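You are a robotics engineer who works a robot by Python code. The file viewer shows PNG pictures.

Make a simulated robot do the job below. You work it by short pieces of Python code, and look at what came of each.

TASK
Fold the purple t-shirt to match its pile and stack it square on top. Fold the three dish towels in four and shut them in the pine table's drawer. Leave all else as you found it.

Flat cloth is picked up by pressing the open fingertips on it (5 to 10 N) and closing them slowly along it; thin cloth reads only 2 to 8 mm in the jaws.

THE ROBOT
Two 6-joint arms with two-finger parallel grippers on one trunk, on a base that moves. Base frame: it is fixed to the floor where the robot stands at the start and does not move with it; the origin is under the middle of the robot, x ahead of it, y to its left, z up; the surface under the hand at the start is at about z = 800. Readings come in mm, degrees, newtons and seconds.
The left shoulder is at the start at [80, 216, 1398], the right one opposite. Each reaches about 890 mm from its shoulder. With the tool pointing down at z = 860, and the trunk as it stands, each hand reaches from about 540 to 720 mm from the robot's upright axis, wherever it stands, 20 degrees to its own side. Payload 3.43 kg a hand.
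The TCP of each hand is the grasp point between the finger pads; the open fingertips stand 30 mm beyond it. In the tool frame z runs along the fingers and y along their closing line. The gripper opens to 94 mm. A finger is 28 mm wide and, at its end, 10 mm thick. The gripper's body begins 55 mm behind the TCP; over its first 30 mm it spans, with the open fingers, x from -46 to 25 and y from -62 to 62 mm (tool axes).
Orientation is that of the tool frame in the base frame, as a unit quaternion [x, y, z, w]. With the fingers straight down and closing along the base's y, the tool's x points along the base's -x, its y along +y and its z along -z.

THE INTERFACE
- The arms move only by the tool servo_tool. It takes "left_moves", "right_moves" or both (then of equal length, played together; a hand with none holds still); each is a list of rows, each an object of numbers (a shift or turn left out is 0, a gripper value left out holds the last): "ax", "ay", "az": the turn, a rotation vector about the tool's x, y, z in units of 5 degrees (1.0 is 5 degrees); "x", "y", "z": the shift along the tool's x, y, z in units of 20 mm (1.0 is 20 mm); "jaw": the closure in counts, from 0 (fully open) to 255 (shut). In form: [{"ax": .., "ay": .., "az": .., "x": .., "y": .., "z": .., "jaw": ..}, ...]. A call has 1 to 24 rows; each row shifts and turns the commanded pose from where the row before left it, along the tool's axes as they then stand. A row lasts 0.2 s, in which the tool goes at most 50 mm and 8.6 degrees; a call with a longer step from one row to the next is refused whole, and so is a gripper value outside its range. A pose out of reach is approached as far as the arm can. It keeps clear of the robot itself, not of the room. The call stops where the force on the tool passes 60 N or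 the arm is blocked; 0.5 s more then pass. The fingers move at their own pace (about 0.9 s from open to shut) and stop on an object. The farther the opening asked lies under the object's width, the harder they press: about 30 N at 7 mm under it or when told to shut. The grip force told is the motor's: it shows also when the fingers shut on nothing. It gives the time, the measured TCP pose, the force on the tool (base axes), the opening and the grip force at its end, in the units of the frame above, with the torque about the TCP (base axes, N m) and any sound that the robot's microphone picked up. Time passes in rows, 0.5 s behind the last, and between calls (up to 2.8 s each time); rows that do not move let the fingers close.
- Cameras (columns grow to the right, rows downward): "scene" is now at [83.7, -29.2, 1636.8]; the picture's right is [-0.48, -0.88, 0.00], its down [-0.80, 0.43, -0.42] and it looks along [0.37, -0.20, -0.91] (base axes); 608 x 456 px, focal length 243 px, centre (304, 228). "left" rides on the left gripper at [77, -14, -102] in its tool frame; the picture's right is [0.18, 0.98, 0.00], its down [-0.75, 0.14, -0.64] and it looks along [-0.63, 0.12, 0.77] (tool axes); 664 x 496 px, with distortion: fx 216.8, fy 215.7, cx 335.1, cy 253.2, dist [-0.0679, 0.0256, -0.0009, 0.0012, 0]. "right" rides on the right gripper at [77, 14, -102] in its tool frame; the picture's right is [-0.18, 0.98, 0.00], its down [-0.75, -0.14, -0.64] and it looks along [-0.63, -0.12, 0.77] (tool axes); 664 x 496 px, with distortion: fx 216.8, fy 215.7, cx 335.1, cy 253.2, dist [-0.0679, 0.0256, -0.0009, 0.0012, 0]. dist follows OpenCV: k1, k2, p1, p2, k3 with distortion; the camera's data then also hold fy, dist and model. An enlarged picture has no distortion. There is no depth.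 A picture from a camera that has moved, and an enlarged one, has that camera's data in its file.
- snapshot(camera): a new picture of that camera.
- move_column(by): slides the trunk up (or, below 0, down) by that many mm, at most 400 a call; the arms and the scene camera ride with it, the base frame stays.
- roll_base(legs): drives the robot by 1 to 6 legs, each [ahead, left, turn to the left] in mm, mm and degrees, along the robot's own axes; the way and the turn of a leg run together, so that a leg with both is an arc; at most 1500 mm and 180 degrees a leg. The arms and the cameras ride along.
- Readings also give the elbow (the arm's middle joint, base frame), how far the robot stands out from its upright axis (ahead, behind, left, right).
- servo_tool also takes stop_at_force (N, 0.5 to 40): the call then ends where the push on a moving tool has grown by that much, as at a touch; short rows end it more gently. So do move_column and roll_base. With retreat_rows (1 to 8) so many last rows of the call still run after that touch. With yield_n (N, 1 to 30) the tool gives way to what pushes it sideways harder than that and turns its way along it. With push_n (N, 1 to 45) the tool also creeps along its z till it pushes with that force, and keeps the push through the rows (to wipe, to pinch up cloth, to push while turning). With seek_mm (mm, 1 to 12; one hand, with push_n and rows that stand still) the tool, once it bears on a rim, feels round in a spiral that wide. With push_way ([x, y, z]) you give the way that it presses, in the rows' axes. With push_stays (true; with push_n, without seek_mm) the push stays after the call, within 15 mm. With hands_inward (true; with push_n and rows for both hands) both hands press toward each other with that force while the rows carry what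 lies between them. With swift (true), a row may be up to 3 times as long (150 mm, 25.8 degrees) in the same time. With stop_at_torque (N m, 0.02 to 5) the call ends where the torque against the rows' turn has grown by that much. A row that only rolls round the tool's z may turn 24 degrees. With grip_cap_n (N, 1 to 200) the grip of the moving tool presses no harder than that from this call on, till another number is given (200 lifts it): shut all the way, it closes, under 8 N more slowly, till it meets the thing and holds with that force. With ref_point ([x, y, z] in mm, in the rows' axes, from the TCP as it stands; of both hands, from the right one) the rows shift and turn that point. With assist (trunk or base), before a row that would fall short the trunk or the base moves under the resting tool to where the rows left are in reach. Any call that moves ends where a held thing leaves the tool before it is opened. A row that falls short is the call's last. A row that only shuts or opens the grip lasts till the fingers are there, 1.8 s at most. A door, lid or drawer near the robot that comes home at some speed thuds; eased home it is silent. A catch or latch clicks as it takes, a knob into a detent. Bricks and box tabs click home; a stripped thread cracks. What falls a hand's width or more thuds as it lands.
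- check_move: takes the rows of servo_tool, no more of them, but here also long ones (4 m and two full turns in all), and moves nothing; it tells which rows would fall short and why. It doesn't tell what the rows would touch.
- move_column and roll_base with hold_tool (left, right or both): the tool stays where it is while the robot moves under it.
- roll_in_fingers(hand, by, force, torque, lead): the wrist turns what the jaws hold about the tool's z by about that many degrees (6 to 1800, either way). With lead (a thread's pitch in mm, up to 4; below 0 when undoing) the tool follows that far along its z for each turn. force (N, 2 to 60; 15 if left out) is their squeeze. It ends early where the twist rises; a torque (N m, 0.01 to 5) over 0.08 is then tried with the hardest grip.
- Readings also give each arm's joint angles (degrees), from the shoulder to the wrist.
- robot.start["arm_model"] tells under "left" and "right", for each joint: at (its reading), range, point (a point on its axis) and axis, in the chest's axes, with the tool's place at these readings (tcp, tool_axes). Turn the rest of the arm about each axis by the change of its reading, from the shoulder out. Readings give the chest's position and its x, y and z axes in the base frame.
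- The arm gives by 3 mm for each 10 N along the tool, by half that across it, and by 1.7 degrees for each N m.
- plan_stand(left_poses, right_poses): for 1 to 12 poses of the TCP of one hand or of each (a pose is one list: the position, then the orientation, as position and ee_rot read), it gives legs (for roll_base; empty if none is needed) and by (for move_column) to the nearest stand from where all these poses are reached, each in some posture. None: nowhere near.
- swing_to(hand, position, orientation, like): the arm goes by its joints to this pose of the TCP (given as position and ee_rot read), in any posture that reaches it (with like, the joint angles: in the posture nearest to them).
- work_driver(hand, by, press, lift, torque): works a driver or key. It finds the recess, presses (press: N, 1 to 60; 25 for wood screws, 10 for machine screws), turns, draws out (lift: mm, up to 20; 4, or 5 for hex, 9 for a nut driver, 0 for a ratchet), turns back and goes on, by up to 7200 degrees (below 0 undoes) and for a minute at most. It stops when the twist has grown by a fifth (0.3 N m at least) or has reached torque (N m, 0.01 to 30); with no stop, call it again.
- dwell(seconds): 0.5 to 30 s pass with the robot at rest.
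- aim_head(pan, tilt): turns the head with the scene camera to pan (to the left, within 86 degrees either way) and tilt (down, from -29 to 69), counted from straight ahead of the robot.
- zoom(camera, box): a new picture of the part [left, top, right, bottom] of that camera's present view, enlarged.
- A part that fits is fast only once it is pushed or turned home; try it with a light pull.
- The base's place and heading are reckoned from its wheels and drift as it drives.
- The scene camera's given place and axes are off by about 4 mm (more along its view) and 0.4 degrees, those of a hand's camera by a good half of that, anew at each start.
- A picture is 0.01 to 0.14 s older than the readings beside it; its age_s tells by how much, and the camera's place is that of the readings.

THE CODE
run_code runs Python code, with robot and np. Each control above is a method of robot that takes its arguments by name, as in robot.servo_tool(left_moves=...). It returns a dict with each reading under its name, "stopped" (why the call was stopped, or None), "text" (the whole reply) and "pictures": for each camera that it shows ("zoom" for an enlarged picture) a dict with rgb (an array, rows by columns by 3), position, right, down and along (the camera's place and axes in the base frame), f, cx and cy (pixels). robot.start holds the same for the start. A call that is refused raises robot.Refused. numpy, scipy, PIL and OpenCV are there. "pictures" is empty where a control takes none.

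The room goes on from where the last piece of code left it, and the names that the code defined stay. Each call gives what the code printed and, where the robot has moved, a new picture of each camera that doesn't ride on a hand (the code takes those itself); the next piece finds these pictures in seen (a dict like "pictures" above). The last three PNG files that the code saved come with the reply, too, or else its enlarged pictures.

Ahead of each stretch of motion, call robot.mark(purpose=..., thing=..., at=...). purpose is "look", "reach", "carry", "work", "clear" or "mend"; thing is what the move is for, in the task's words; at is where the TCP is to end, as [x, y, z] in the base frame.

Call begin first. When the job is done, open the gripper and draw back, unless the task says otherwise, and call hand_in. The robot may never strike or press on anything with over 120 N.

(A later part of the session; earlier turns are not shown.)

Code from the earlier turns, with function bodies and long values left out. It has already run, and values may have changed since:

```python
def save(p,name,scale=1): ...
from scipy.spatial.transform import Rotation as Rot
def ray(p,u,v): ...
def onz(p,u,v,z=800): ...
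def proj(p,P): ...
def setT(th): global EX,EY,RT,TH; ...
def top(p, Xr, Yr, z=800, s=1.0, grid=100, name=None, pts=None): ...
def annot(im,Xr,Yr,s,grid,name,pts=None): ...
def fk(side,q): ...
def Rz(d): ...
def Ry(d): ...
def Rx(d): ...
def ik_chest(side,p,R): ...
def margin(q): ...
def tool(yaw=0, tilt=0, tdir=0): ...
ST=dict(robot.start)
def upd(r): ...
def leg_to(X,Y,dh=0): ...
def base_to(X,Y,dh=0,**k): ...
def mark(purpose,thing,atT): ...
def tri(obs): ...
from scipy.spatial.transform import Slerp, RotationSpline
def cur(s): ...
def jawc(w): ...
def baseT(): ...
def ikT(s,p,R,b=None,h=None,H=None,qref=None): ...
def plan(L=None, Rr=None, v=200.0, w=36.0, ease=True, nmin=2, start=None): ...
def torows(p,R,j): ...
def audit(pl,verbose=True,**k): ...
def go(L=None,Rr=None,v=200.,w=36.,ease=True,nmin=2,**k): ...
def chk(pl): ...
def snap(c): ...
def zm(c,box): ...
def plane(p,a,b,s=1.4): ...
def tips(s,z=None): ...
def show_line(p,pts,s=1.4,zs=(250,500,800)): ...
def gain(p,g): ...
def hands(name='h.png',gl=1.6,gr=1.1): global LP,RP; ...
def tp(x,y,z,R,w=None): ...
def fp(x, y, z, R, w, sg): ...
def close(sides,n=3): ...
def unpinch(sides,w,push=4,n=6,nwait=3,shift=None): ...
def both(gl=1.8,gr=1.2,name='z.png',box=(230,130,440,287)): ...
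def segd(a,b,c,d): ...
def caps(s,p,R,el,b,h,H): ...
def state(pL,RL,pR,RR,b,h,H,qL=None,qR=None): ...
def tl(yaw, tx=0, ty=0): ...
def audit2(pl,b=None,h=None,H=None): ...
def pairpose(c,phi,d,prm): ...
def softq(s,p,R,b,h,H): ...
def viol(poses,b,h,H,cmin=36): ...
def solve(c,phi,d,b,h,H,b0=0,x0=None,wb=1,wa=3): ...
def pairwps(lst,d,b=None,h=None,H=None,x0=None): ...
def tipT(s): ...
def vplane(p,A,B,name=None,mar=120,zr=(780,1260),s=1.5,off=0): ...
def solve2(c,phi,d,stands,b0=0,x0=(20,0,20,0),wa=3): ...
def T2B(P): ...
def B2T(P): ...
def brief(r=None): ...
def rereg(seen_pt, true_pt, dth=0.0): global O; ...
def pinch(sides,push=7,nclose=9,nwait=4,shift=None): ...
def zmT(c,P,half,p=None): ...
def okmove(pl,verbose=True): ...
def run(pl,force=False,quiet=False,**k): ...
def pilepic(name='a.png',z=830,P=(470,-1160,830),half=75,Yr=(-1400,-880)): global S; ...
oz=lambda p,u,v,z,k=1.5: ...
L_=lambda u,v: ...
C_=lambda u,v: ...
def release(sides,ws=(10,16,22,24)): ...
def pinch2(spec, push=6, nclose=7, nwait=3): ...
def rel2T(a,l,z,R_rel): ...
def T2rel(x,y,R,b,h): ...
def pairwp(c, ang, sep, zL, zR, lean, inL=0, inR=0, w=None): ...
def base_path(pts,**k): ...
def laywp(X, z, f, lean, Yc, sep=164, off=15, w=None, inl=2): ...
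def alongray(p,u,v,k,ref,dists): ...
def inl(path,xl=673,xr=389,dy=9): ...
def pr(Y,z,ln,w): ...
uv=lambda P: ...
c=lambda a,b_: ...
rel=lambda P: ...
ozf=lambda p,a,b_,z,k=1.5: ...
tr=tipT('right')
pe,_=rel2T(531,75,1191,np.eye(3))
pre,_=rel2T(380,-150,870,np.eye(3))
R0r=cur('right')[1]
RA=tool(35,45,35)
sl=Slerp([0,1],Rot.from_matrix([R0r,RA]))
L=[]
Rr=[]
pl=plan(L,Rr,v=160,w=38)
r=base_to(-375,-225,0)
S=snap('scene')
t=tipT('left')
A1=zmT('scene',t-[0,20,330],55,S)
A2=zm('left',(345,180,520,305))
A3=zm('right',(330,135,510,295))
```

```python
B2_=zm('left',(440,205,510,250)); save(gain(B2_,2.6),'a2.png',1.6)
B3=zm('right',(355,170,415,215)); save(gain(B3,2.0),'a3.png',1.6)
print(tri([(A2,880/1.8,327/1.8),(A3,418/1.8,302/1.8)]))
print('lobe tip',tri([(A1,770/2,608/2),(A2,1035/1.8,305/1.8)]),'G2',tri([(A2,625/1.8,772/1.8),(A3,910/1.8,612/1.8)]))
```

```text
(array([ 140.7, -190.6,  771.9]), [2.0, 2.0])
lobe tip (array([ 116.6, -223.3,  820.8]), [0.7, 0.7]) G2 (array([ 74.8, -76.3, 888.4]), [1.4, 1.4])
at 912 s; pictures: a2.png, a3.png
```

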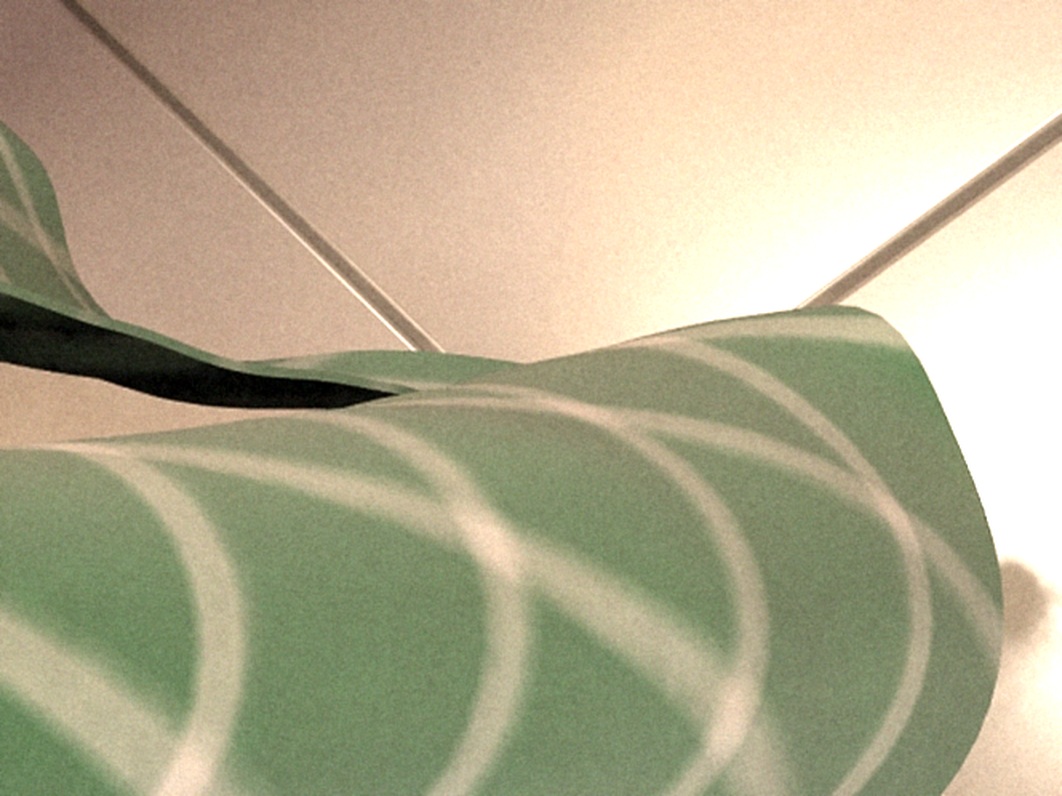

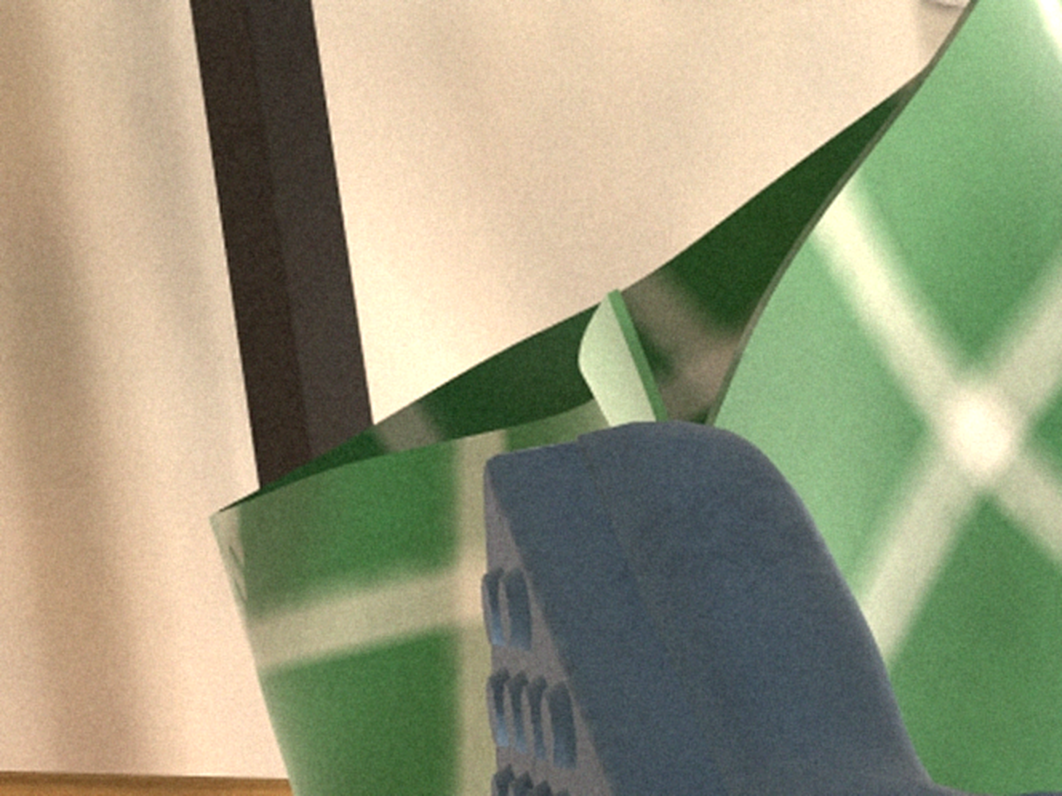

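```python
RA=tool(48,76,48); G4=np.array([132,-196,774.]); zt=RA[:,2]
mark('reach','the green dish towel',G4-10*zt)
pl=plan(None,[tp(25,-330,820,tool(42,62,42),55),tp(*(G4-95*zt-[0,0,12]),RA,44)],v=120,w=25); audit(pl); audit2(pl)
r=run(pl)
RP=snap('right'); save(gain(RP,1.6),'r.png',1.2); C3_=zm('right',(250,130,430,290)); save(gain(C3_,1.9),'a3.png',1.8)
```

```text
audit right rows 9 margin (np.float64(31.8), 0, array([  9., -30.,   0., 115.,  36., -55., -57.])) elbow z 1066 jump 10 end q [  -3.   -8.    0.   60.  109.  -46. -130.]
 clearance [279, 280, 284, 288, 292, 296, 296, 294, 288, 284]
t 914.0 stopped None base [-377.3 -229.2] -0.0 H 1430.2
  left tip [ 155.2 -150.4 1188.2] F [ 0.1 -0.8 -1.3] w 2.4 gf 29.6 q [ -27   11    0  138  -20 -100  128]
  right tip [  70.8 -265.   785.1] F [-0.1 -3.   0.8] w 45.1 gf 0.1 q [  -3   -8    0   60  108  -46 -129]
  err right [ 0.4 -0.4  0.3] 0.5
at 914 s; pictures: scene, r.png, a3.png
```

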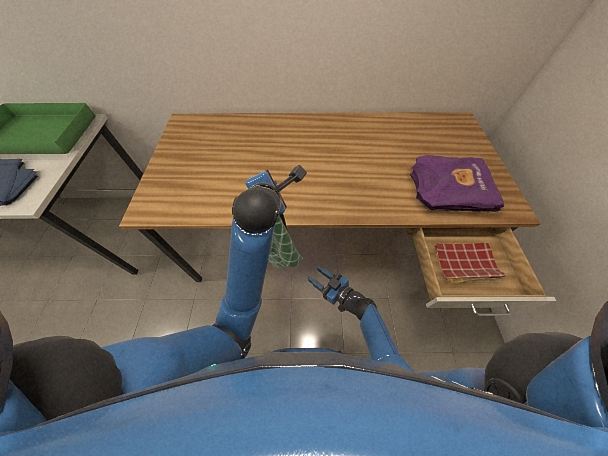

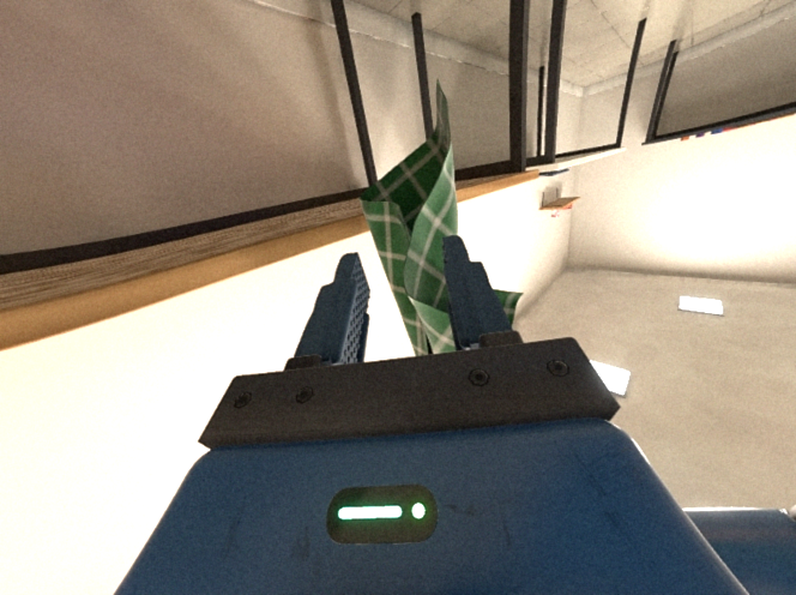

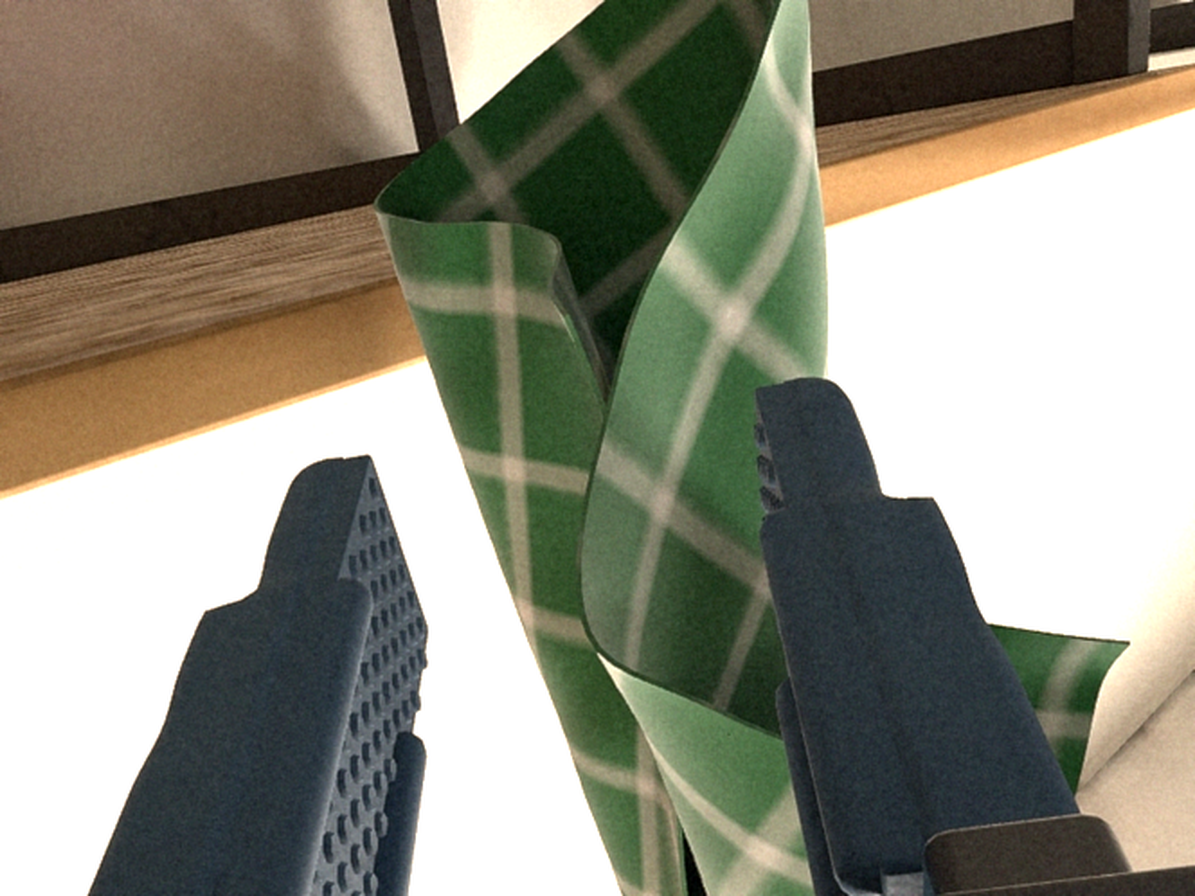

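```python
print('G4',tri([(B3,615/1.6,291/1.6),(C3_,557/1.8,243/1.8)]))
print('short edge line',tri([(B3,482/1.6,434/1.6),(C3_,500/1.8,222/1.8)]),'far fold',tri([(B3,211/1.6,514/1.6),(C3_,374/1.8,207/1.8)]))
print('front edge line',tri([(B3,832/1.6,205/1.6),(C3_,668/1.8,252/1.8)]),'cross',tri([(B3,982/1.6,440/1.6),(C3_,735/1.8,318/1.8)]))
print('lobe tip',tri([(A1,770/2,608/2),(C3_,596/1.8,650/1.8)]))
print('G3',tri([(A3,535/1.8,52/1.8),(RP,439/1.2,80/1.2)]))
print([alongray(C3_,603,455,1.8,np.array([130,-200,775]),(170,180,190,200,210))])
save(gain(zm('right',(305,160,375,225)),2.2),'a3.png',1.6)
```

```text
G4 (array([ 153.1, -177.3,  763.7]), [2.5, 2.5])
short edge line (array([ 196.8, -156. ,  760. ]), [0.8, 0.8]) far fold (array([ 243.5, -159.5,  752. ]), [0.1, 0.1])
front edge line (array([ 124.4, -175.5,  767.6]), [2.2, 2.2]) cross (array([ 132.2, -149.3,  786.2]), [1.0, 1.0])
lobe tip (array([ 112.8, -225.1,  831. ]), [1.4, 1.4])
G3 (array([164.3, -83.1, 650.3]), [1.2, 1.2])
[[([79.0, -249.0, 784.0], 71), ([86.0, -243.0, 787.0], 62), ([93.0, -236.0, 789.0], 53), ([100.0, -229.0, 792.0], 45), ([107.0, -222.0, 794.0], 37)]]
at 914 s; pictures: a3.png
```

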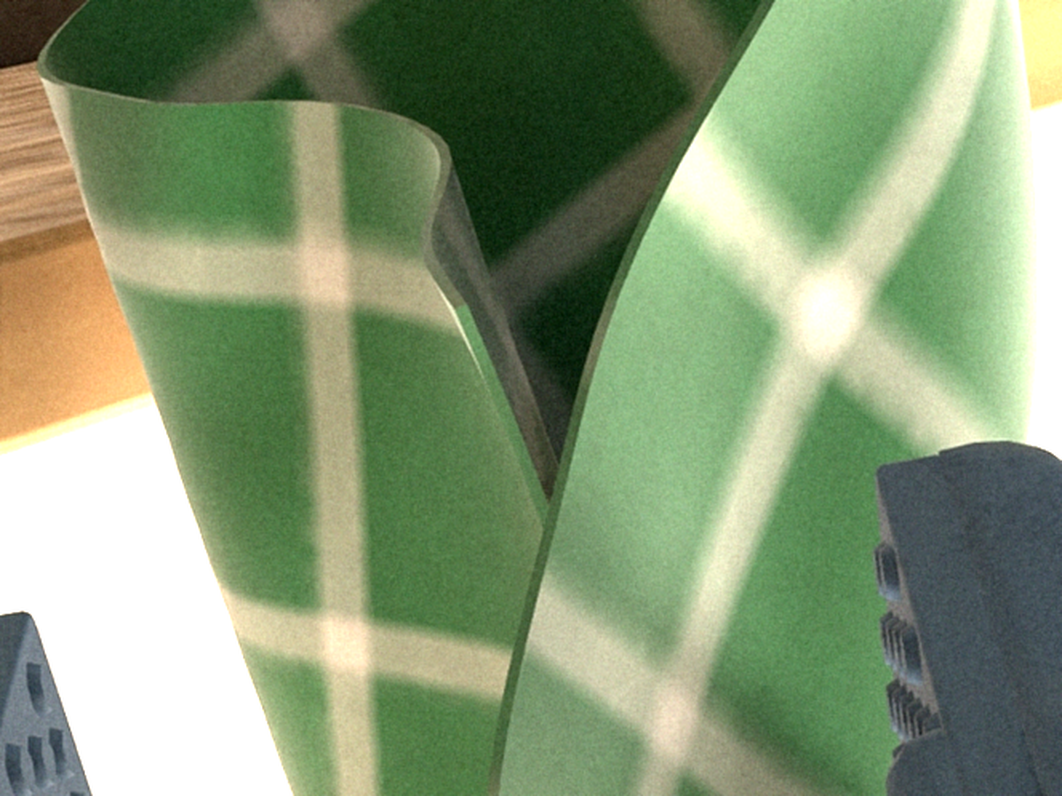

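```python
D3=zm('right',(305,160,375,225)); k=1.6
print('G4',tri([(B3,615/k,291/k),(D3,463/k,307/k)]))
print('bend',tri([(B3,579/k,355/k),(D3,425/k,255/k)]))
print('line1 on short edge',tri([(B3,482/k,434/k),(D3,315/k,102/k)]))
print('front edge',tri([(B3,828/k,208/k),(D3,685/k,155/k)]))
print('left cam long edge', [oz(B2_,400,392,z,1.6) for z in (790,810,830)],[oz(B2_,245,365,z,1.6) for z in (830,860,890)])
print([ (z,oz(D3,548,517,z,1.6)) for z in (785,790,795,800,805)])
print([ (z,oz(D3,535,590,z,1.6)) for z in (790,795,800,805)])
```

```text
G4 (array([ 131.8, -198.2,  774.8]), [2.5, 2.5])
bend (array([ 150.2, -185.5,  772.4]), [1.9, 1.9])
line1 on short edge (array([ 196.5, -156.3,  760.1]), [0.8, 0.8])
front edge (array([ 126.1, -173.8,  766.8]), [2.0, 2.0])
left cam long edge [array([ 148., -178.,  790.]), array([ 145., -179.,  810.]), array([ 142., -180.,  830.])] [array([ 158., -170.,  830.]), array([ 153., -172.,  860.]), array([ 148., -175.,  890.])]
[(785, array([ 100., -227.,  785.])), (790, array([ 117., -211.,  790.])), (795, array([ 133., -194.,  795.])), (800, array([ 150., -178.,  800.])), (805, array([ 166., -162.,  805.]))]
[(790, array([ 101., -229.,  790.])), (795, array([ 115., -215.,  795.])), (800, array([ 130., -200.,  800.])), (805, array([ 145., -186.,  805.]))]
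at 914 s; pictures: 1209_zoom.png
```

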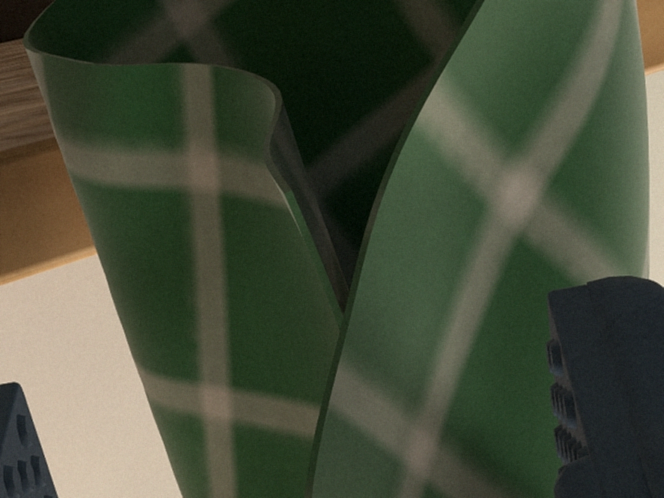

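```python
b,h=baseT(); t=tipT('left'); qL=np.array(ST['left_joint angles']); qR=np.array(ST['right_joint angles'])
for dz,ln,dx in ((0,52,0),(50,52,0),(50,52,30),(80,52,40),(80,60,20),(110,60,40)):
    RLx=tl(115,ln,0); pL_=tp(t[0]+dx,t[1],t[2]+dz,RLx)[0]
    for d,lr in ((55,72),(60,78),(60,86)):
        RRx=tool(d,lr,d); pR_=tp(145+dx,-180,762+dz,RRx)[0]
        s=state(pL_,RLx,pR_,RRx,b,h,1430,qL,qR)
        print(dz,ln,dx,d,lr,None if s is None else (s[:3],s[3].astype(int).tolist(),s[4].astype(int).tolist()))
```

```text
0 52 0 55 72 ((np.float64(9.1), np.float64(7.2), 222), [-27, 11, 0, 138, -21, -99, 129], [-15, 16, 0, 27, 117, -44, -140])
0 52 0 60 78 None
0 52 0 60 86 None
50 52 0 55 72 ((np.float64(6.1), np.float64(36.2), 233), [-27, 19, 0, 140, -22, -109, 125], [-15, 5, 0, 56, 98, -38, -115])
50 52 0 60 78 ((np.float64(6.1), np.float64(22.9), 228), [-27, 19, 0, 140, -22, -109, 125], [-11, 10, 0, 43, 107, -50, -128])
50 52 0 60 86 None
50 52 30 55 72 ((np.float64(8.8), np.float64(28.7), 227), [-25, 21, 0, 135, -20, -106, 125], [-13, 10, 0, 49, 99, -40, -117])
50 52 30 60 78 ((np.float64(8.8), np.float64(10.5), 219), [-25, 21, 0, 135, -20, -106, 125], [-10, 18, 0, 31, 109, -52, -133])
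50 52 30 60 86 None
80 52 40 55 72 ((np.float64(4.7), np.float64(38.0), 223), [-24, 27, 0, 134, -20, -110, 123], [-13, 8, 0, 58, 90, -40, -106])
80 52 40 60 78 ((np.float64(4.7), np.float64(25.4), 222), [-24, 27, 0, 134, -20, -110, 123], [-10, 14, 0, 45, 101, -50, -121])
80 52 40 60 86 ((np.float64(4.7), np.float64(2.5), 207), [-24, 27, 0, 134, -20, -110, 123], [-10, 22, 0, 23, 118, -60, -141])
80 60 20 55 72 ((np.float64(7.1), np.float64(42.6), 230), [-27, 20, 0, 140, -24, -101, 124], [-14, 5, 0, 63, 89, -39, -104])
80 60 20 60 78 ((np.float64(7.1), np.float64(31.4), 231), [-27, 20, 0, 140, -24, -101, 124], [-11, 9, 0, 51, 100, -49, -119])
80 60 20 60 86 ((np.float64(7.1), np.float64(15.0), 222), [-27, 20, 0, 140, -24, -101, 124], [-10, 15, 0, 35, 115, -57, -136])
110 60 40 55 72 ((np.float64(9.9), np.float64(47.6), 219), [-25, 26, 0, 137, -23, -105, 122], [-13, 5, 0, 68, 82, -40, -95])
110 60 40 60 78 ((np.float64(9.9), np.float64(37.7), 227), [-25, 26, 0, 137, -23, -105, 122], [-10, 9, 0, 58, 94, -49, -110])
110 60 40 60 86 ((np.float64(9.9), np.float64(25.2), 220), [-25, 26, 0, 137, -23, -105, 122], [-10, 13, 0, 45, 110, -55, -126])
at 914 s; pictures: none, as the robot has not moved
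```

```python
tr=tipT('right'); RA=tool(60,86,60)
mark('reach','the green dish towel',[160,-200,870])
pl=plan([tp(t[0]+25,t[1],t[2]+100,tl(115,59,0))],[tp(108,-283,862,RA,36)],v=60,w=12); audit(pl); audit2(pl)
r=run(pl); upd(robot.dwell(seconds=5))
E3=zm('right',(255,130,425,290)); save(gain(E3,1.9),'a3.png',1.8)
E2=zm('left',(345,180,540,305)); save(gain(E2,2.3),'a2.png',1.6)
E1=zm('scene',(262,205,322,265)); save(gain(E1,1.5),'a1.png',1.6)
```

```text
audit left rows 10 margin (np.float64(7.7), 7, array([ -26.,   20.,    0.,  139.,  -23., -105.,  124.])) elbow z 1081 jump 2 end q [ -26.   24.    0.  139.  -23. -106.  123.]
 audit right rows 10 margin (np.float64(40.3), 0, array([  -3.,   -8.,    0.,   60.,  108.,  -46., -129.])) elbow z 1066 jump 3 end q [   8.   -1.    0.   61.   98.  -69. -120.]
 clearance [284, 282, 279, 277, 274, 272, 270, 267, 266, 264, 263]
t 917.2 stopped None base [-377.4 -229.3] -0.0 H 1430.2
  left tip [ 179.9 -150.7 1288.5] F [ 0.1  0.2 -0.9] w 2.4 gf 29.4 q [ -26   24    0  139  -23 -106  122]
  right tip [ 106.9 -282.9  861.7] F [-0.5 -1.4  0.4] w 36.0 gf 0.1 q [   8    0    0   60   98  -70 -121]
  err left [-0.3 -0.2  0.4] 0.4
  err right [-1.1  0.  -0.5] 0.3
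at 922 s; pictures: scene, a3.png, a2.png, a1.png
```

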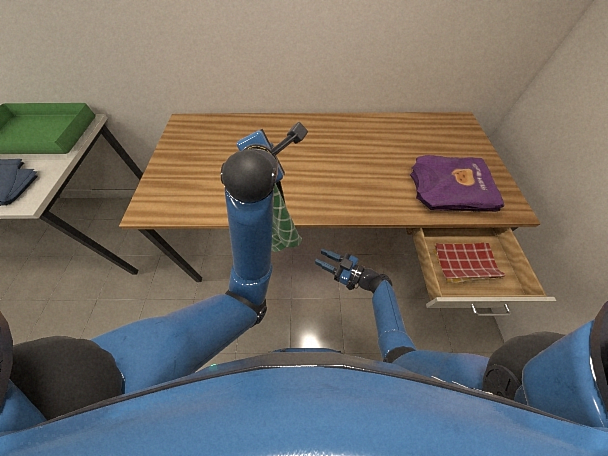

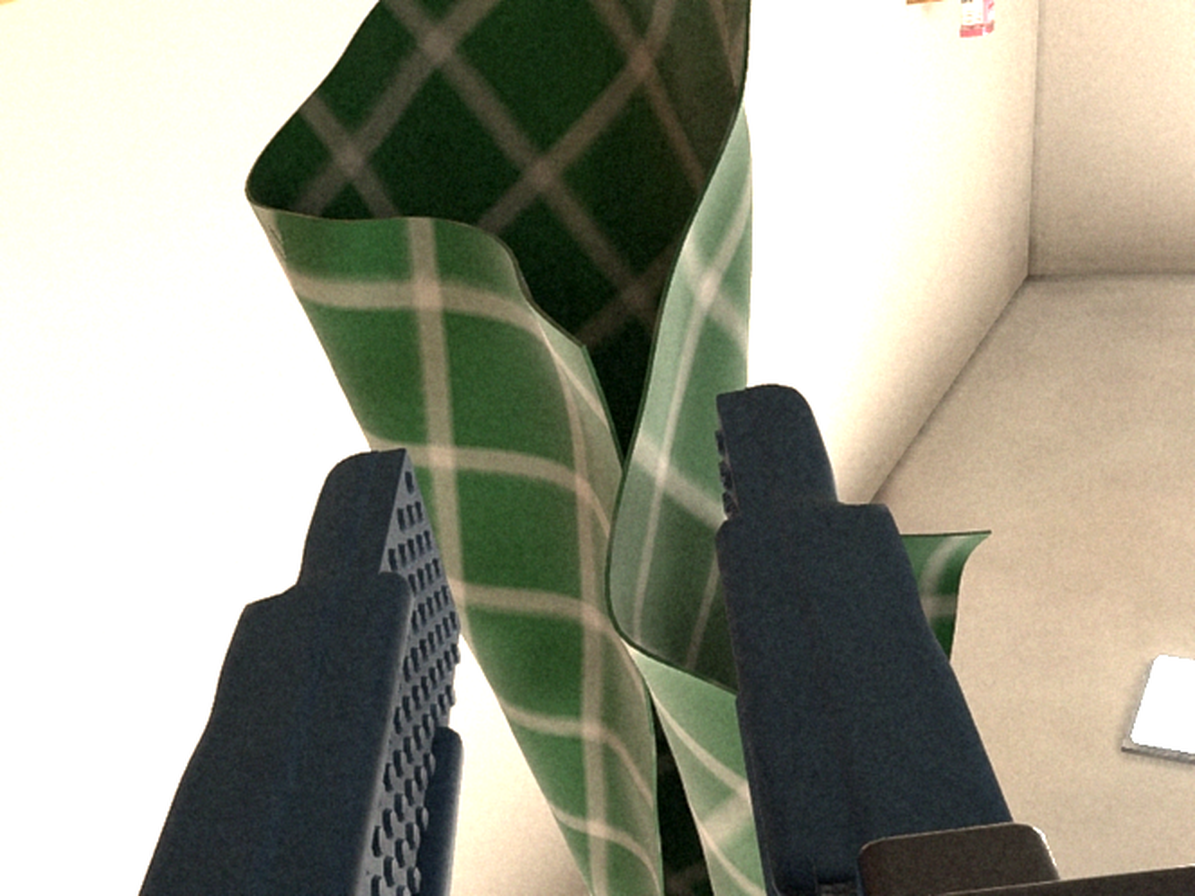

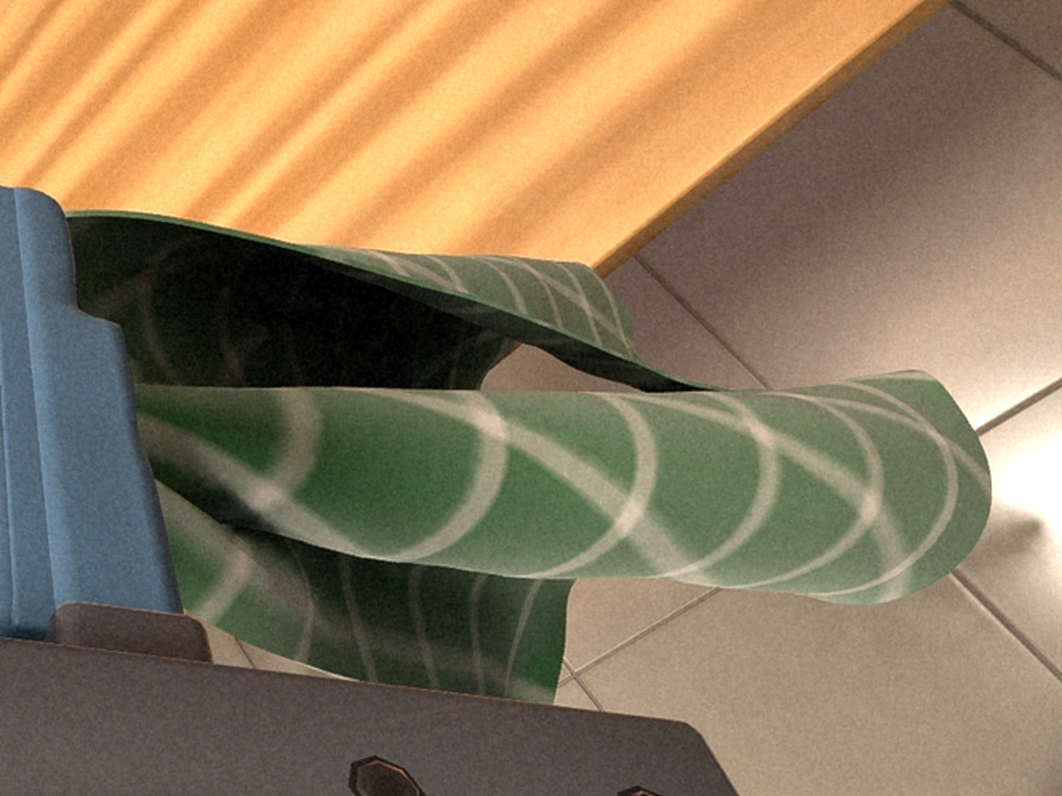

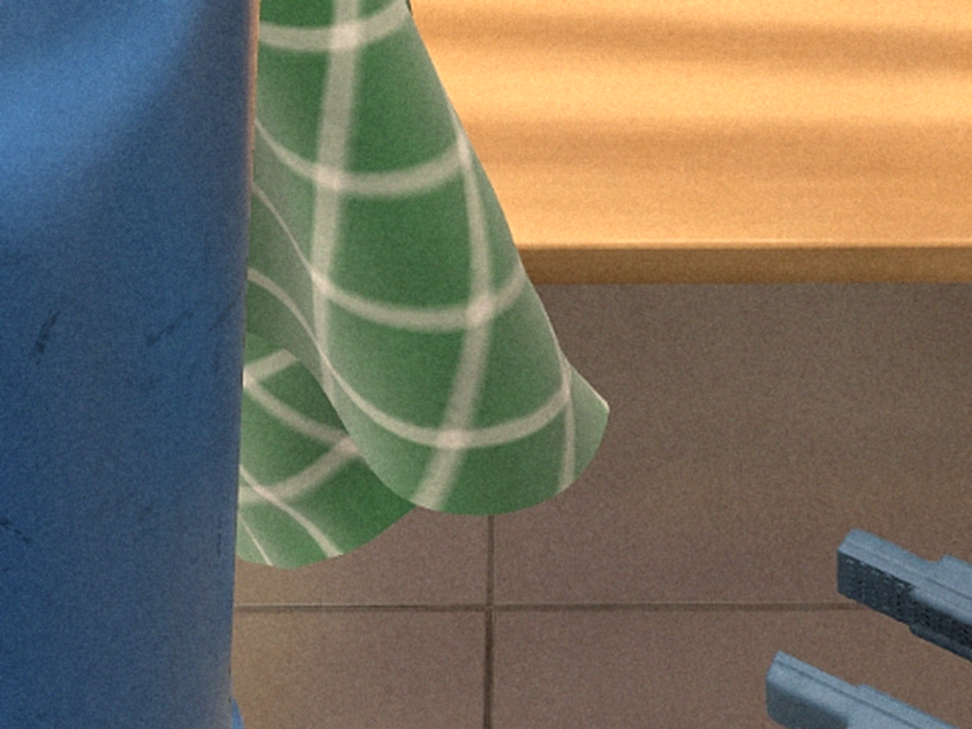

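```python
t=tipT('left'); tr=tipT('right'); Rc=cur('right')[1]
dv=np.array([np.cos(np.radians(60)),np.sin(np.radians(60))]); lv=np.array([-dv[1],dv[0]])
al=lambda P:(P.round(1).tolist(),round(float((P[:2]-tr[:2])@dv),1),round(float((P[:2]-tr[:2])@lv),1))
for z in (871,874,877,880): print('G4',al(ozf(E3,586,346,z,1.8)),round(float(np.linalg.norm(ozf(E3,586,346,z,1.8)-t))))
print('bend',[al(ozf(E3,522,290,z,1.8)) for z in (869,872)],'line',al(ozf(E3,420,217,860,1.8)))
print('long edge',[al(ozf(E3,622,462,z,1.8)) for z in (895,905,915)])
print('front',al(ozf(E3,685,252,867,1.8)),[al(ozf(E3,640,432,z,1.8)) for z in (893,897,901)])
print('lobe',tri([(E1,609/1.6,410/1.6),(E3,625/1.8,641/1.8)]))
print('cross',tri([(E1,290/1.6,350/1.6),(E3,705/1.8,290/1.8)]))
print('prev dist',np.linalg.norm(np.array([131.8,-198.2,774.8])-np.array([155.2,-150.4,1188.2])))
```

```text
G4 ([146.3, -212.8, 871.0], 80.4, 1.1) 423
G4 ([150.9, -205.8, 874.0], 88.8, 0.5) 419
G4 ([155.6, -198.8, 877.0], 97.2, 0.0) 414
G4 ([160.2, -191.8, 880.0], 105.6, -0.5) 410
bend [([175.2, -189.6, 869.0], 115.0, -12.4), ([181.1, -181.5, 872.0], 125.0, -13.4)] line ([216.9, -166.7, 860.0], 155.6, -37.0)
long edge [([143.0, -212.4, 895.0], 79.1, 4.1), ([154.6, -194.5, 905.0], 100.4, 3.0), ([166.1, -176.7, 915.0], 121.6, 2.0)]
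front ([144.3, -173.3, 867.0], 113.6, 22.6) [([143.5, -203.2, 893.0], 87.3, 8.3), ([148.2, -195.5, 897.0], 96.4, 8.0), ([152.9, -187.8, 901.0], 105.4, 7.8)]
lobe (array([ 142.9, -222.7,  931.2]), [0.3, 0.3])
cross (array([ 175.4, -121.2,  898.3]), [7.3, 7.3])
prev dist 416.8116601056166
at 922 s; pictures: none, as the robot has not moved
```

```python
Pq=lambda a,l,z:(*(tr[:2]+a*dv+l*lv),z)
pl=plan(None,[tp(*Pq(60,-9,857),RA,27),tp(*Pq(108,-9.5,857),RA,25),tp(*Pq(114,-9.5,862),RA,25),tp(*Pq(114,-9.5,873),RA,25)],v=55); audit(pl)
r=run(pl)
F3=zm('right',(270,140,410,270)); save(gain(F3,1.9),'a3.png',1.6)
```

```text
audit right rows 13 margin (np.float64(23.4), 11, array([  -8.,   12.,    0.,   43.,  110.,  -57., -129.])) elbow z 1068 jump 4 end q [  -9.   10.    0.   50.  108.  -55. -124.]
t 925.3 stopped None base [-377.4 -229.3] -0.0 H 1430.2
  left tip [ 179.1 -150.9 1288.1] F [ 0.1  0.9 -0.5] w 2.4 gf 30.0 q [ -26   24    0  139  -23 -106  122]
  right tip [ 172.  -189.9  872.9] F [-0.1 -2.3 -0.5] w 24.1 gf 0.1 q [  -8   10    0   50  107  -56 -124]
  err right [-0.1 -1.  -0.1] 0.3
at 926 s; pictures: scene, a3.png
```

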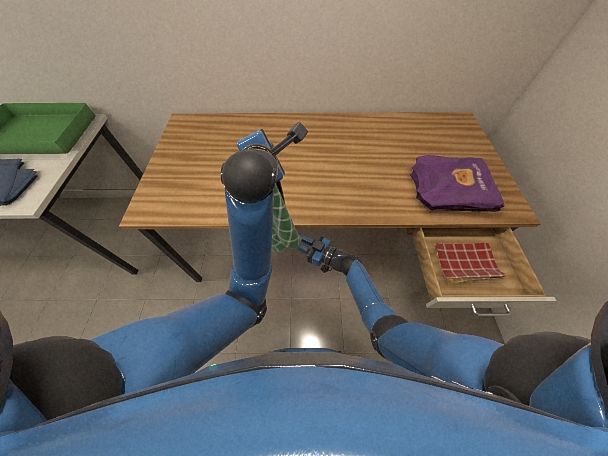

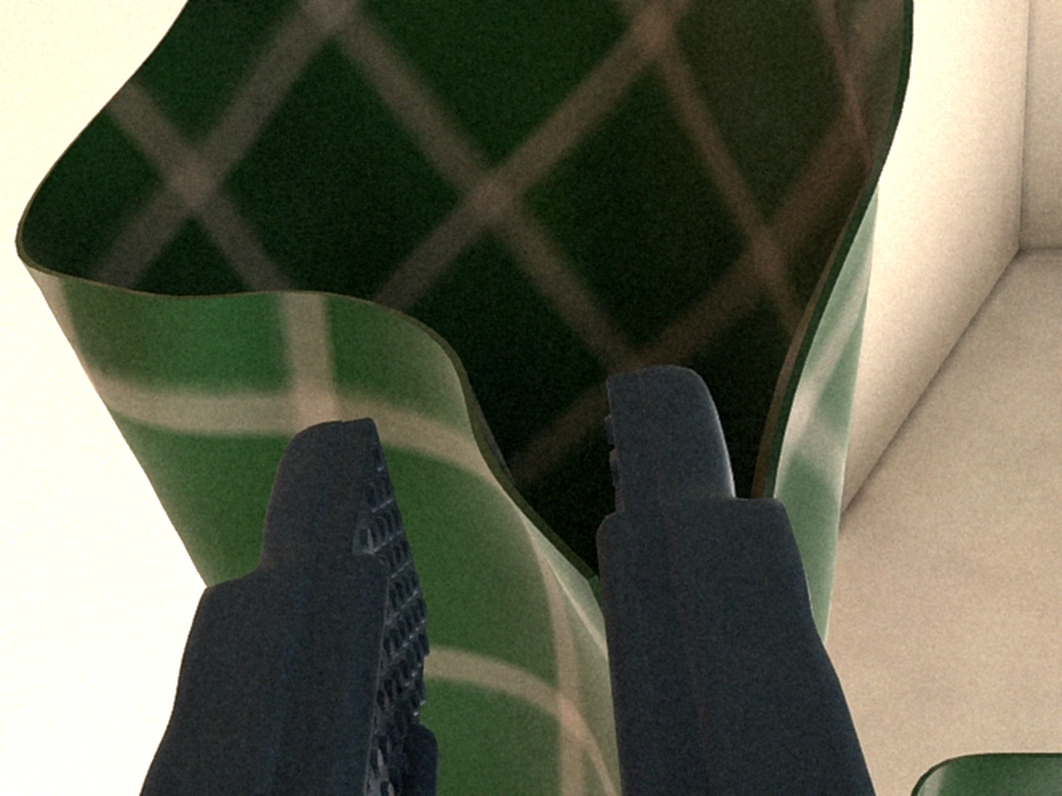

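```python
P,e=tri([(E3,586/1.8,346/1.8),(F3,592/1.6,578/1.6)]); print(P,e)
pc,Rc=cur('right'); print('corner in tool',(Rc.T@(P-pc)).round(1))
P,e=tri([(E3,420/1.8,217/1.8),(F3,302/1.6,291/1.6)]); print(P,e)
P,e=tri([(E3,524/1.8,292/1.8),(F3,488/1.6,462/1.6)]); print(P,e,(Rc.T@(P-pc)).round(1))
```

```text
[ 154.  -201.5  875.9] [0.1, 0.1]
corner in tool [-1.6  9.9 10.8]
[ 226.2 -155.2  863.5] [0.3, 0.3]
[ 170.4 -194.4  867.5] [0.7, 0.7] [ 5.7 -0.8 25.7]
at 926 s; pictures: none, as the robot has not moved
```

```python
r=close(['right'],2)
save(gain(zm('right',(270,140,410,270)),1.9),'a3.png',1.0)
tL=tipT('left'); tR=tipT('right')
RfR=tl(90,42,-4); sl=Slerp([0,1],Rot.from_matrix([cur('right')[1],RfR]))
L=[];Rr=[]
for f in (0.2,0.4,0.6,0.8,1):
    pl_=tL+(np.array([190,-22,1155])-tL)*np.array([f,f,f**1.5]); th=np.radians(5.4+84*f); Ld=415-16*np.sin(np.pi*min(f,0.8)/1.2)
    pr_=pl_+np.array([-7*(1-f),-Ld*np.sin(th),-Ld*np.cos(th)])
    L.append(tp(*pl_,tl(115-105*f,59-15*f,0))); Rr.append(tp(*pr_,sl(f).as_matrix()))
pl=plan(L,Rr,v=150,w=30); audit(pl); audit2(pl); print(okmove(pl), tipT('right'), pr_)
```

```text
t 927.4 stopped None base [-377.4 -229.3] -0.0 H 1430.2
  left tip [ 179.3 -150.9 1288. ] F [-0.1  0.9 -0.5] w 2.4 gf 30.1 q [ -26   24    0  139  -23 -106  122]
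  right tip [ 171.8 -189.8  873.3] F [-1.7 -2.8  0.1] w 1.8 gf 30.3 q [  -8   10    0   50  107  -56 -124]
 audit left rows 19 margin (np.float64(6.1), 6, array([ -18.,   23.,    0.,  140.,  -16., -109.,   88.])) elbow z 1084 jump 6 end q [  -1.   12.    0.  133.   -1. -101.   11.]
 audit right rows 19 margin (np.float64(11.8), 19, array([  -6.,   13.,    0.,  132.,   -8., -103.,  -89.])) elbow z 1067 jump 10 end q [  -6.   13.    0.  132.   -8. -103.  -89.]
 clearance [228, 238, 253, 264, 273, 281, 287, 293, 297, 301, 304, 304, 297, 294, 293, 292, 293, 290, 279, 275]
True [ 171.77453391 -189.8326551   873.29555853] [ 190.         -423.12159858 1150.79931089]
at 927 s; pictures: scene, a3.png
```

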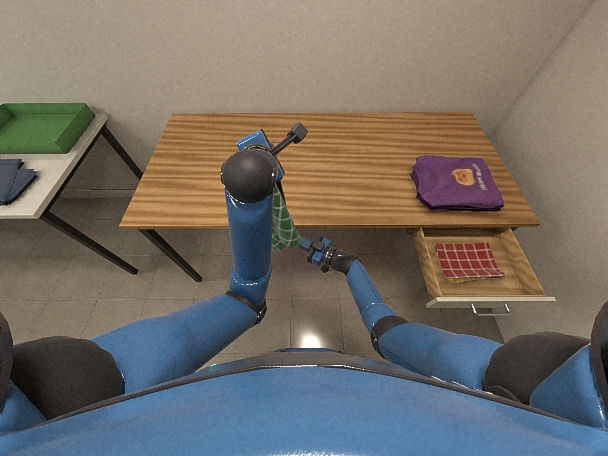

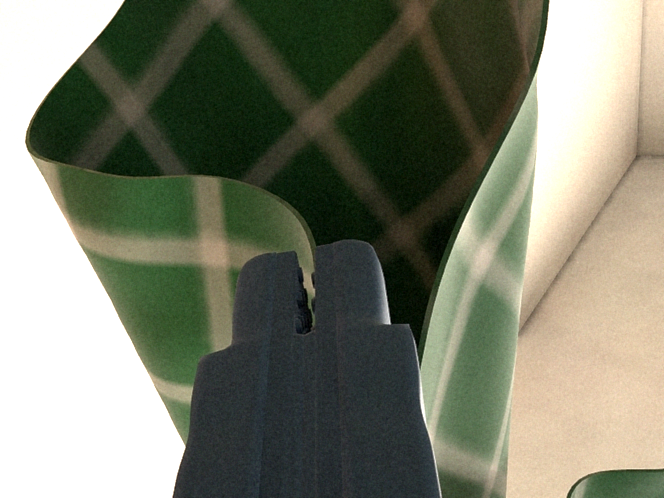

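```python
mark('work','the green dish towel',Rr[-1][0])
r=run(pl)
S=snap('scene'); A1=zmT('scene',(190,-222,1000),95,S); save(gain(A1,1.4),'a1.png',1.7); hands('h.png',1.8,1.3)
```

```text
t 931.7 stopped None base [-377.4 -229.1] -0.0 H 1430.2
  left tip [ 190.5  -22.1 1155.7] F [ 0.1 -0.4 -0.5] w 2.4 gf 29.8 q [  -2   12    0  133   -2 -101   11]
  right tip [ 189.  -422.4 1150.8] F [ 0.3 -0.3  0.2] w 1.8 gf 29.9 q [  -6   13    0  132   -8 -103  -88]
  err left [ 0.5 -0.2  0.7] 0.2
  err right [-1.   0.7 -0. ] 0.3
at 933 s; pictures: scene, a1.png, h.png
```

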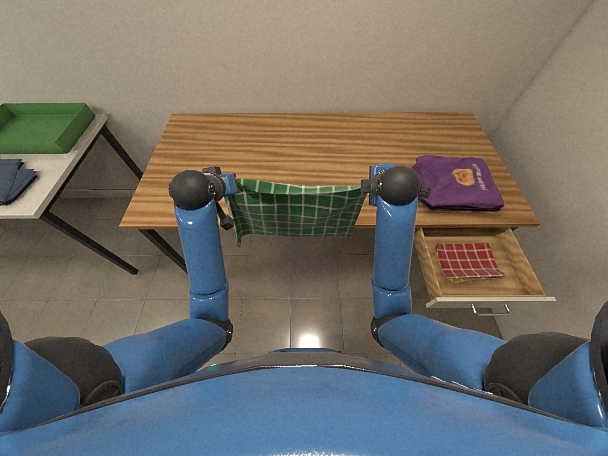

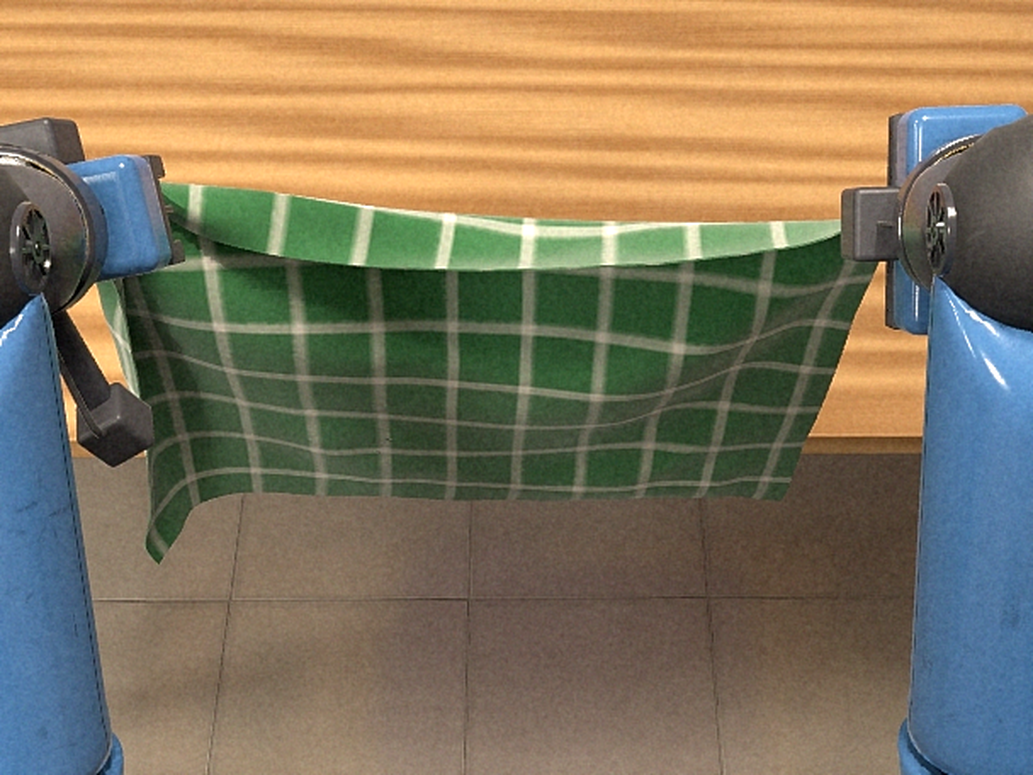

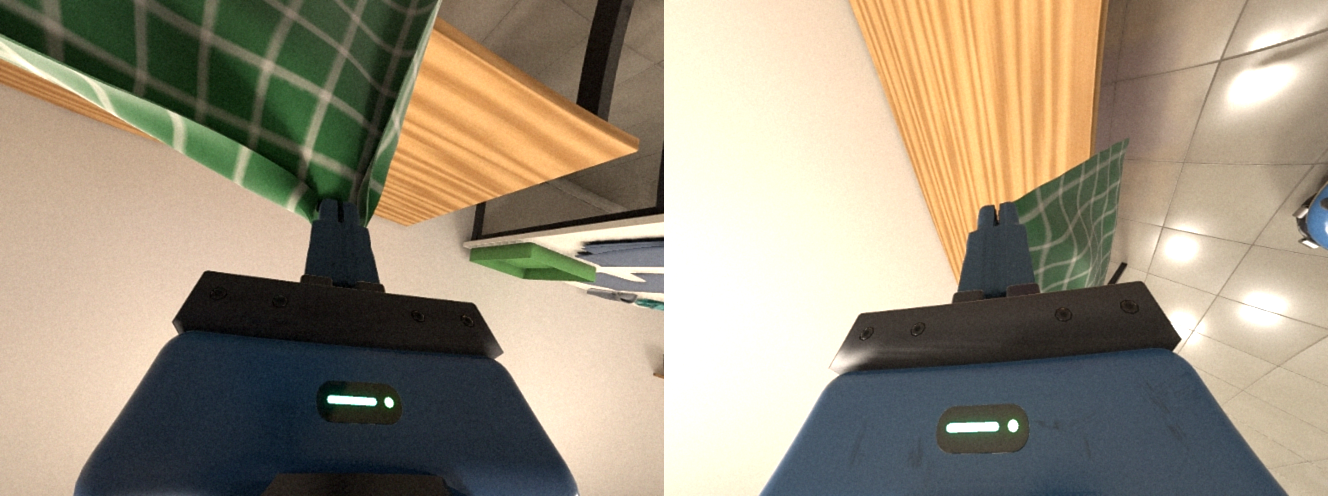

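```python
mark('carry','the green dish towel',[385,-432,840])
go([tp(205,-12,1165,tl(-28,42,0))],[tp(205,-432,1160,tl(90,42,-4))],v=60,w=30,quiet=True)
r=base_to(10,-222,0); brief(r)
S=snap('scene'); A1=zmT('scene',(590,-222,1000),95,S); save(gain(A1,1.4),'a1.png',1.7); hands('h.png',1.8,1.3)
```

```text
t 939.6 stopped None base [  11.4 -223.5] -0.3 H 1430.2
  left tip [ 595.2   -7.  1165.4] F [ 0.1 -0.2 -1. ] w 2.4 gf 30.1 q [   0   17    0  130    0 -104  -28]
  right tip [ 595.1 -427.7 1160.7] F [0.8 1.  1.2] w 1.8 gf 30.0 q [  -4   16    0  129   -7 -104  -90]
at 941 s; pictures: scene, a1.png, h.png
```

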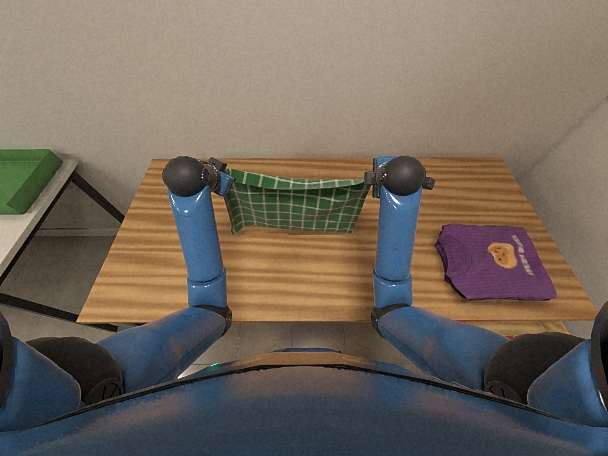

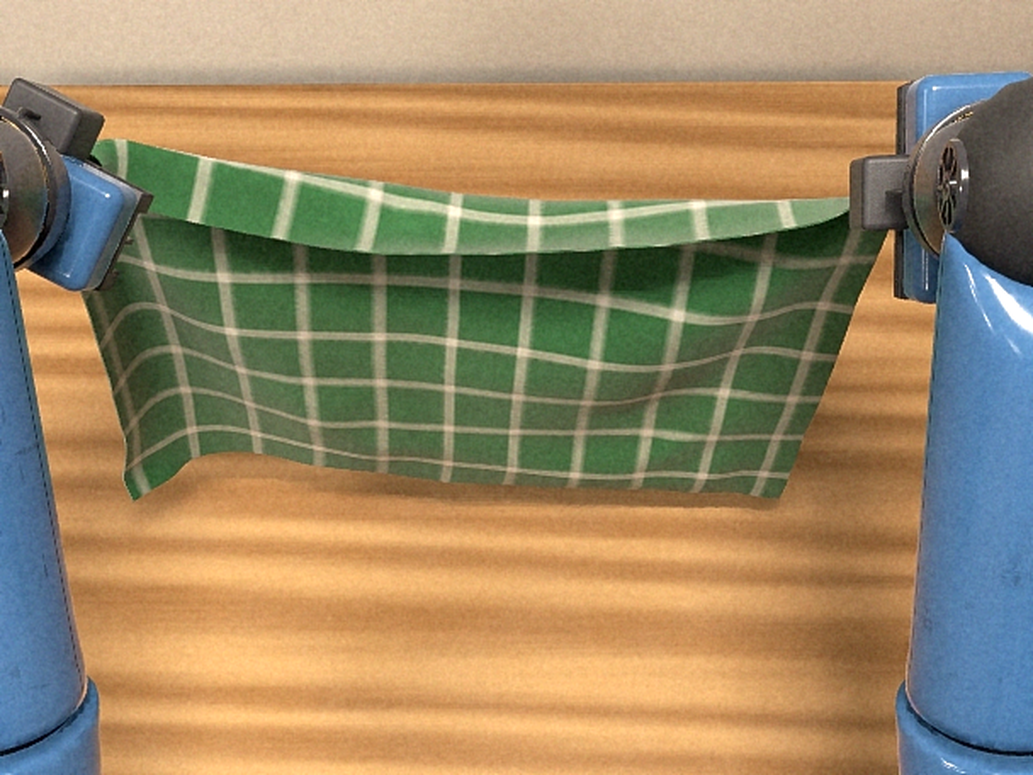

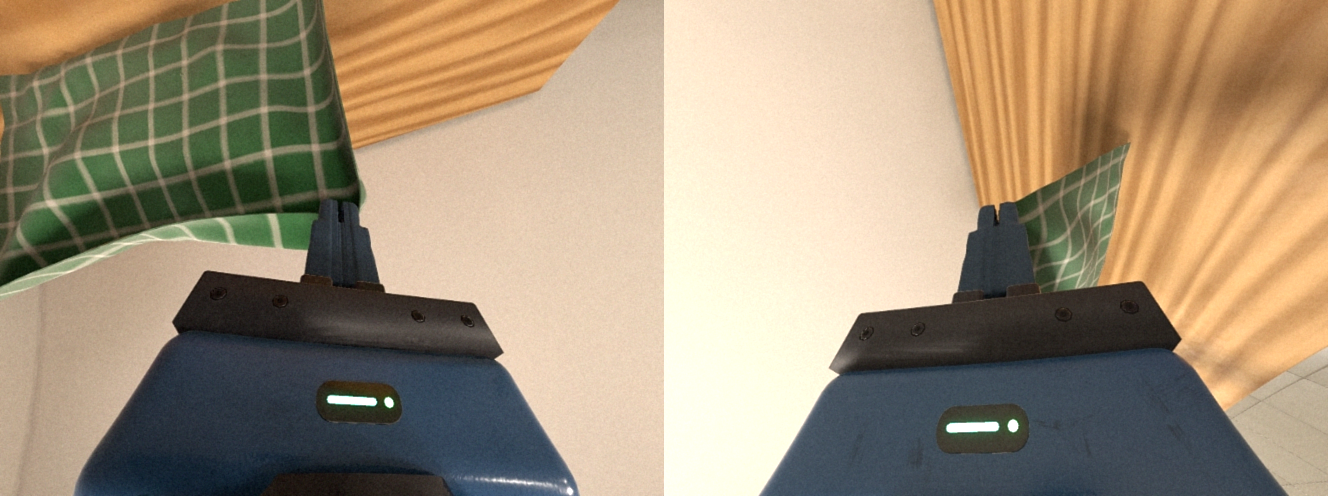

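```python
P=[(785,1155,45,45,-28),(782,1114,45,45,-28),(730,1087,42,43,-26),(640,1022,33,38,-20),(540,937,22,32,-12),(450,864,12,28,-6),(385,828,6,26,-1),(368,809,4,25,0)]
L=[tp(X,-9,z,tl(yw,a,0)) for i,(X,z,a,c,yw) in enumerate(P)]
Rr=[tp(X+3+8*i/7,-434,z-3*(1-i/7),tl(90,c,-4)) for i,(X,z,a,c,yw) in enumerate(P)]
pl=plan(L,Rr,v=170); audit(pl)
r=run(pl)
S=snap('scene'); A1=zmT('scene',(520,-222,800),95,S); save(gain(A1,1.2),'a1.png',1.6); both(1.8,1.3,'z.png',(170,90,500,337))
```

```text
audit left rows 26 margin (np.float64(10.7), 0, array([   0.,   17.,    0.,  130.,   -0., -104.,  -28.])) elbow z 1066 jump 9 end q [  0. -15.   0. 107.  -0. -88.   0.]
 audit right rows 26 margin (np.float64(11.3), 0, array([  -5.,   17.,    0.,  129.,   -7., -104.,  -90.])) elbow z 1066 jump 10 end q [ -7. -25.   0. 110.  -8. -60. -81.]
t 948.2 stopped None base [  11.7 -223.5] -0.3 H 1430.3
  left tip [368.6  -9.  808.7] F [ 1.9 -0.1  0.8] w 2.4 gf 29.8 q [  0 -15   0 107   0 -88   0]
  right tip [ 380.5 -433.8  810.9] F [ 1.2 -0.8  6.9] w 1.8 gf 30.0 q [ -6 -26   0 111  -8 -60 -81]
  err left [ 0.7  0.1 -0.3] 0.3
  err right [1.3 0.3 1.8] 0.5
at 948 s; pictures: scene, a1.png, z.png
```

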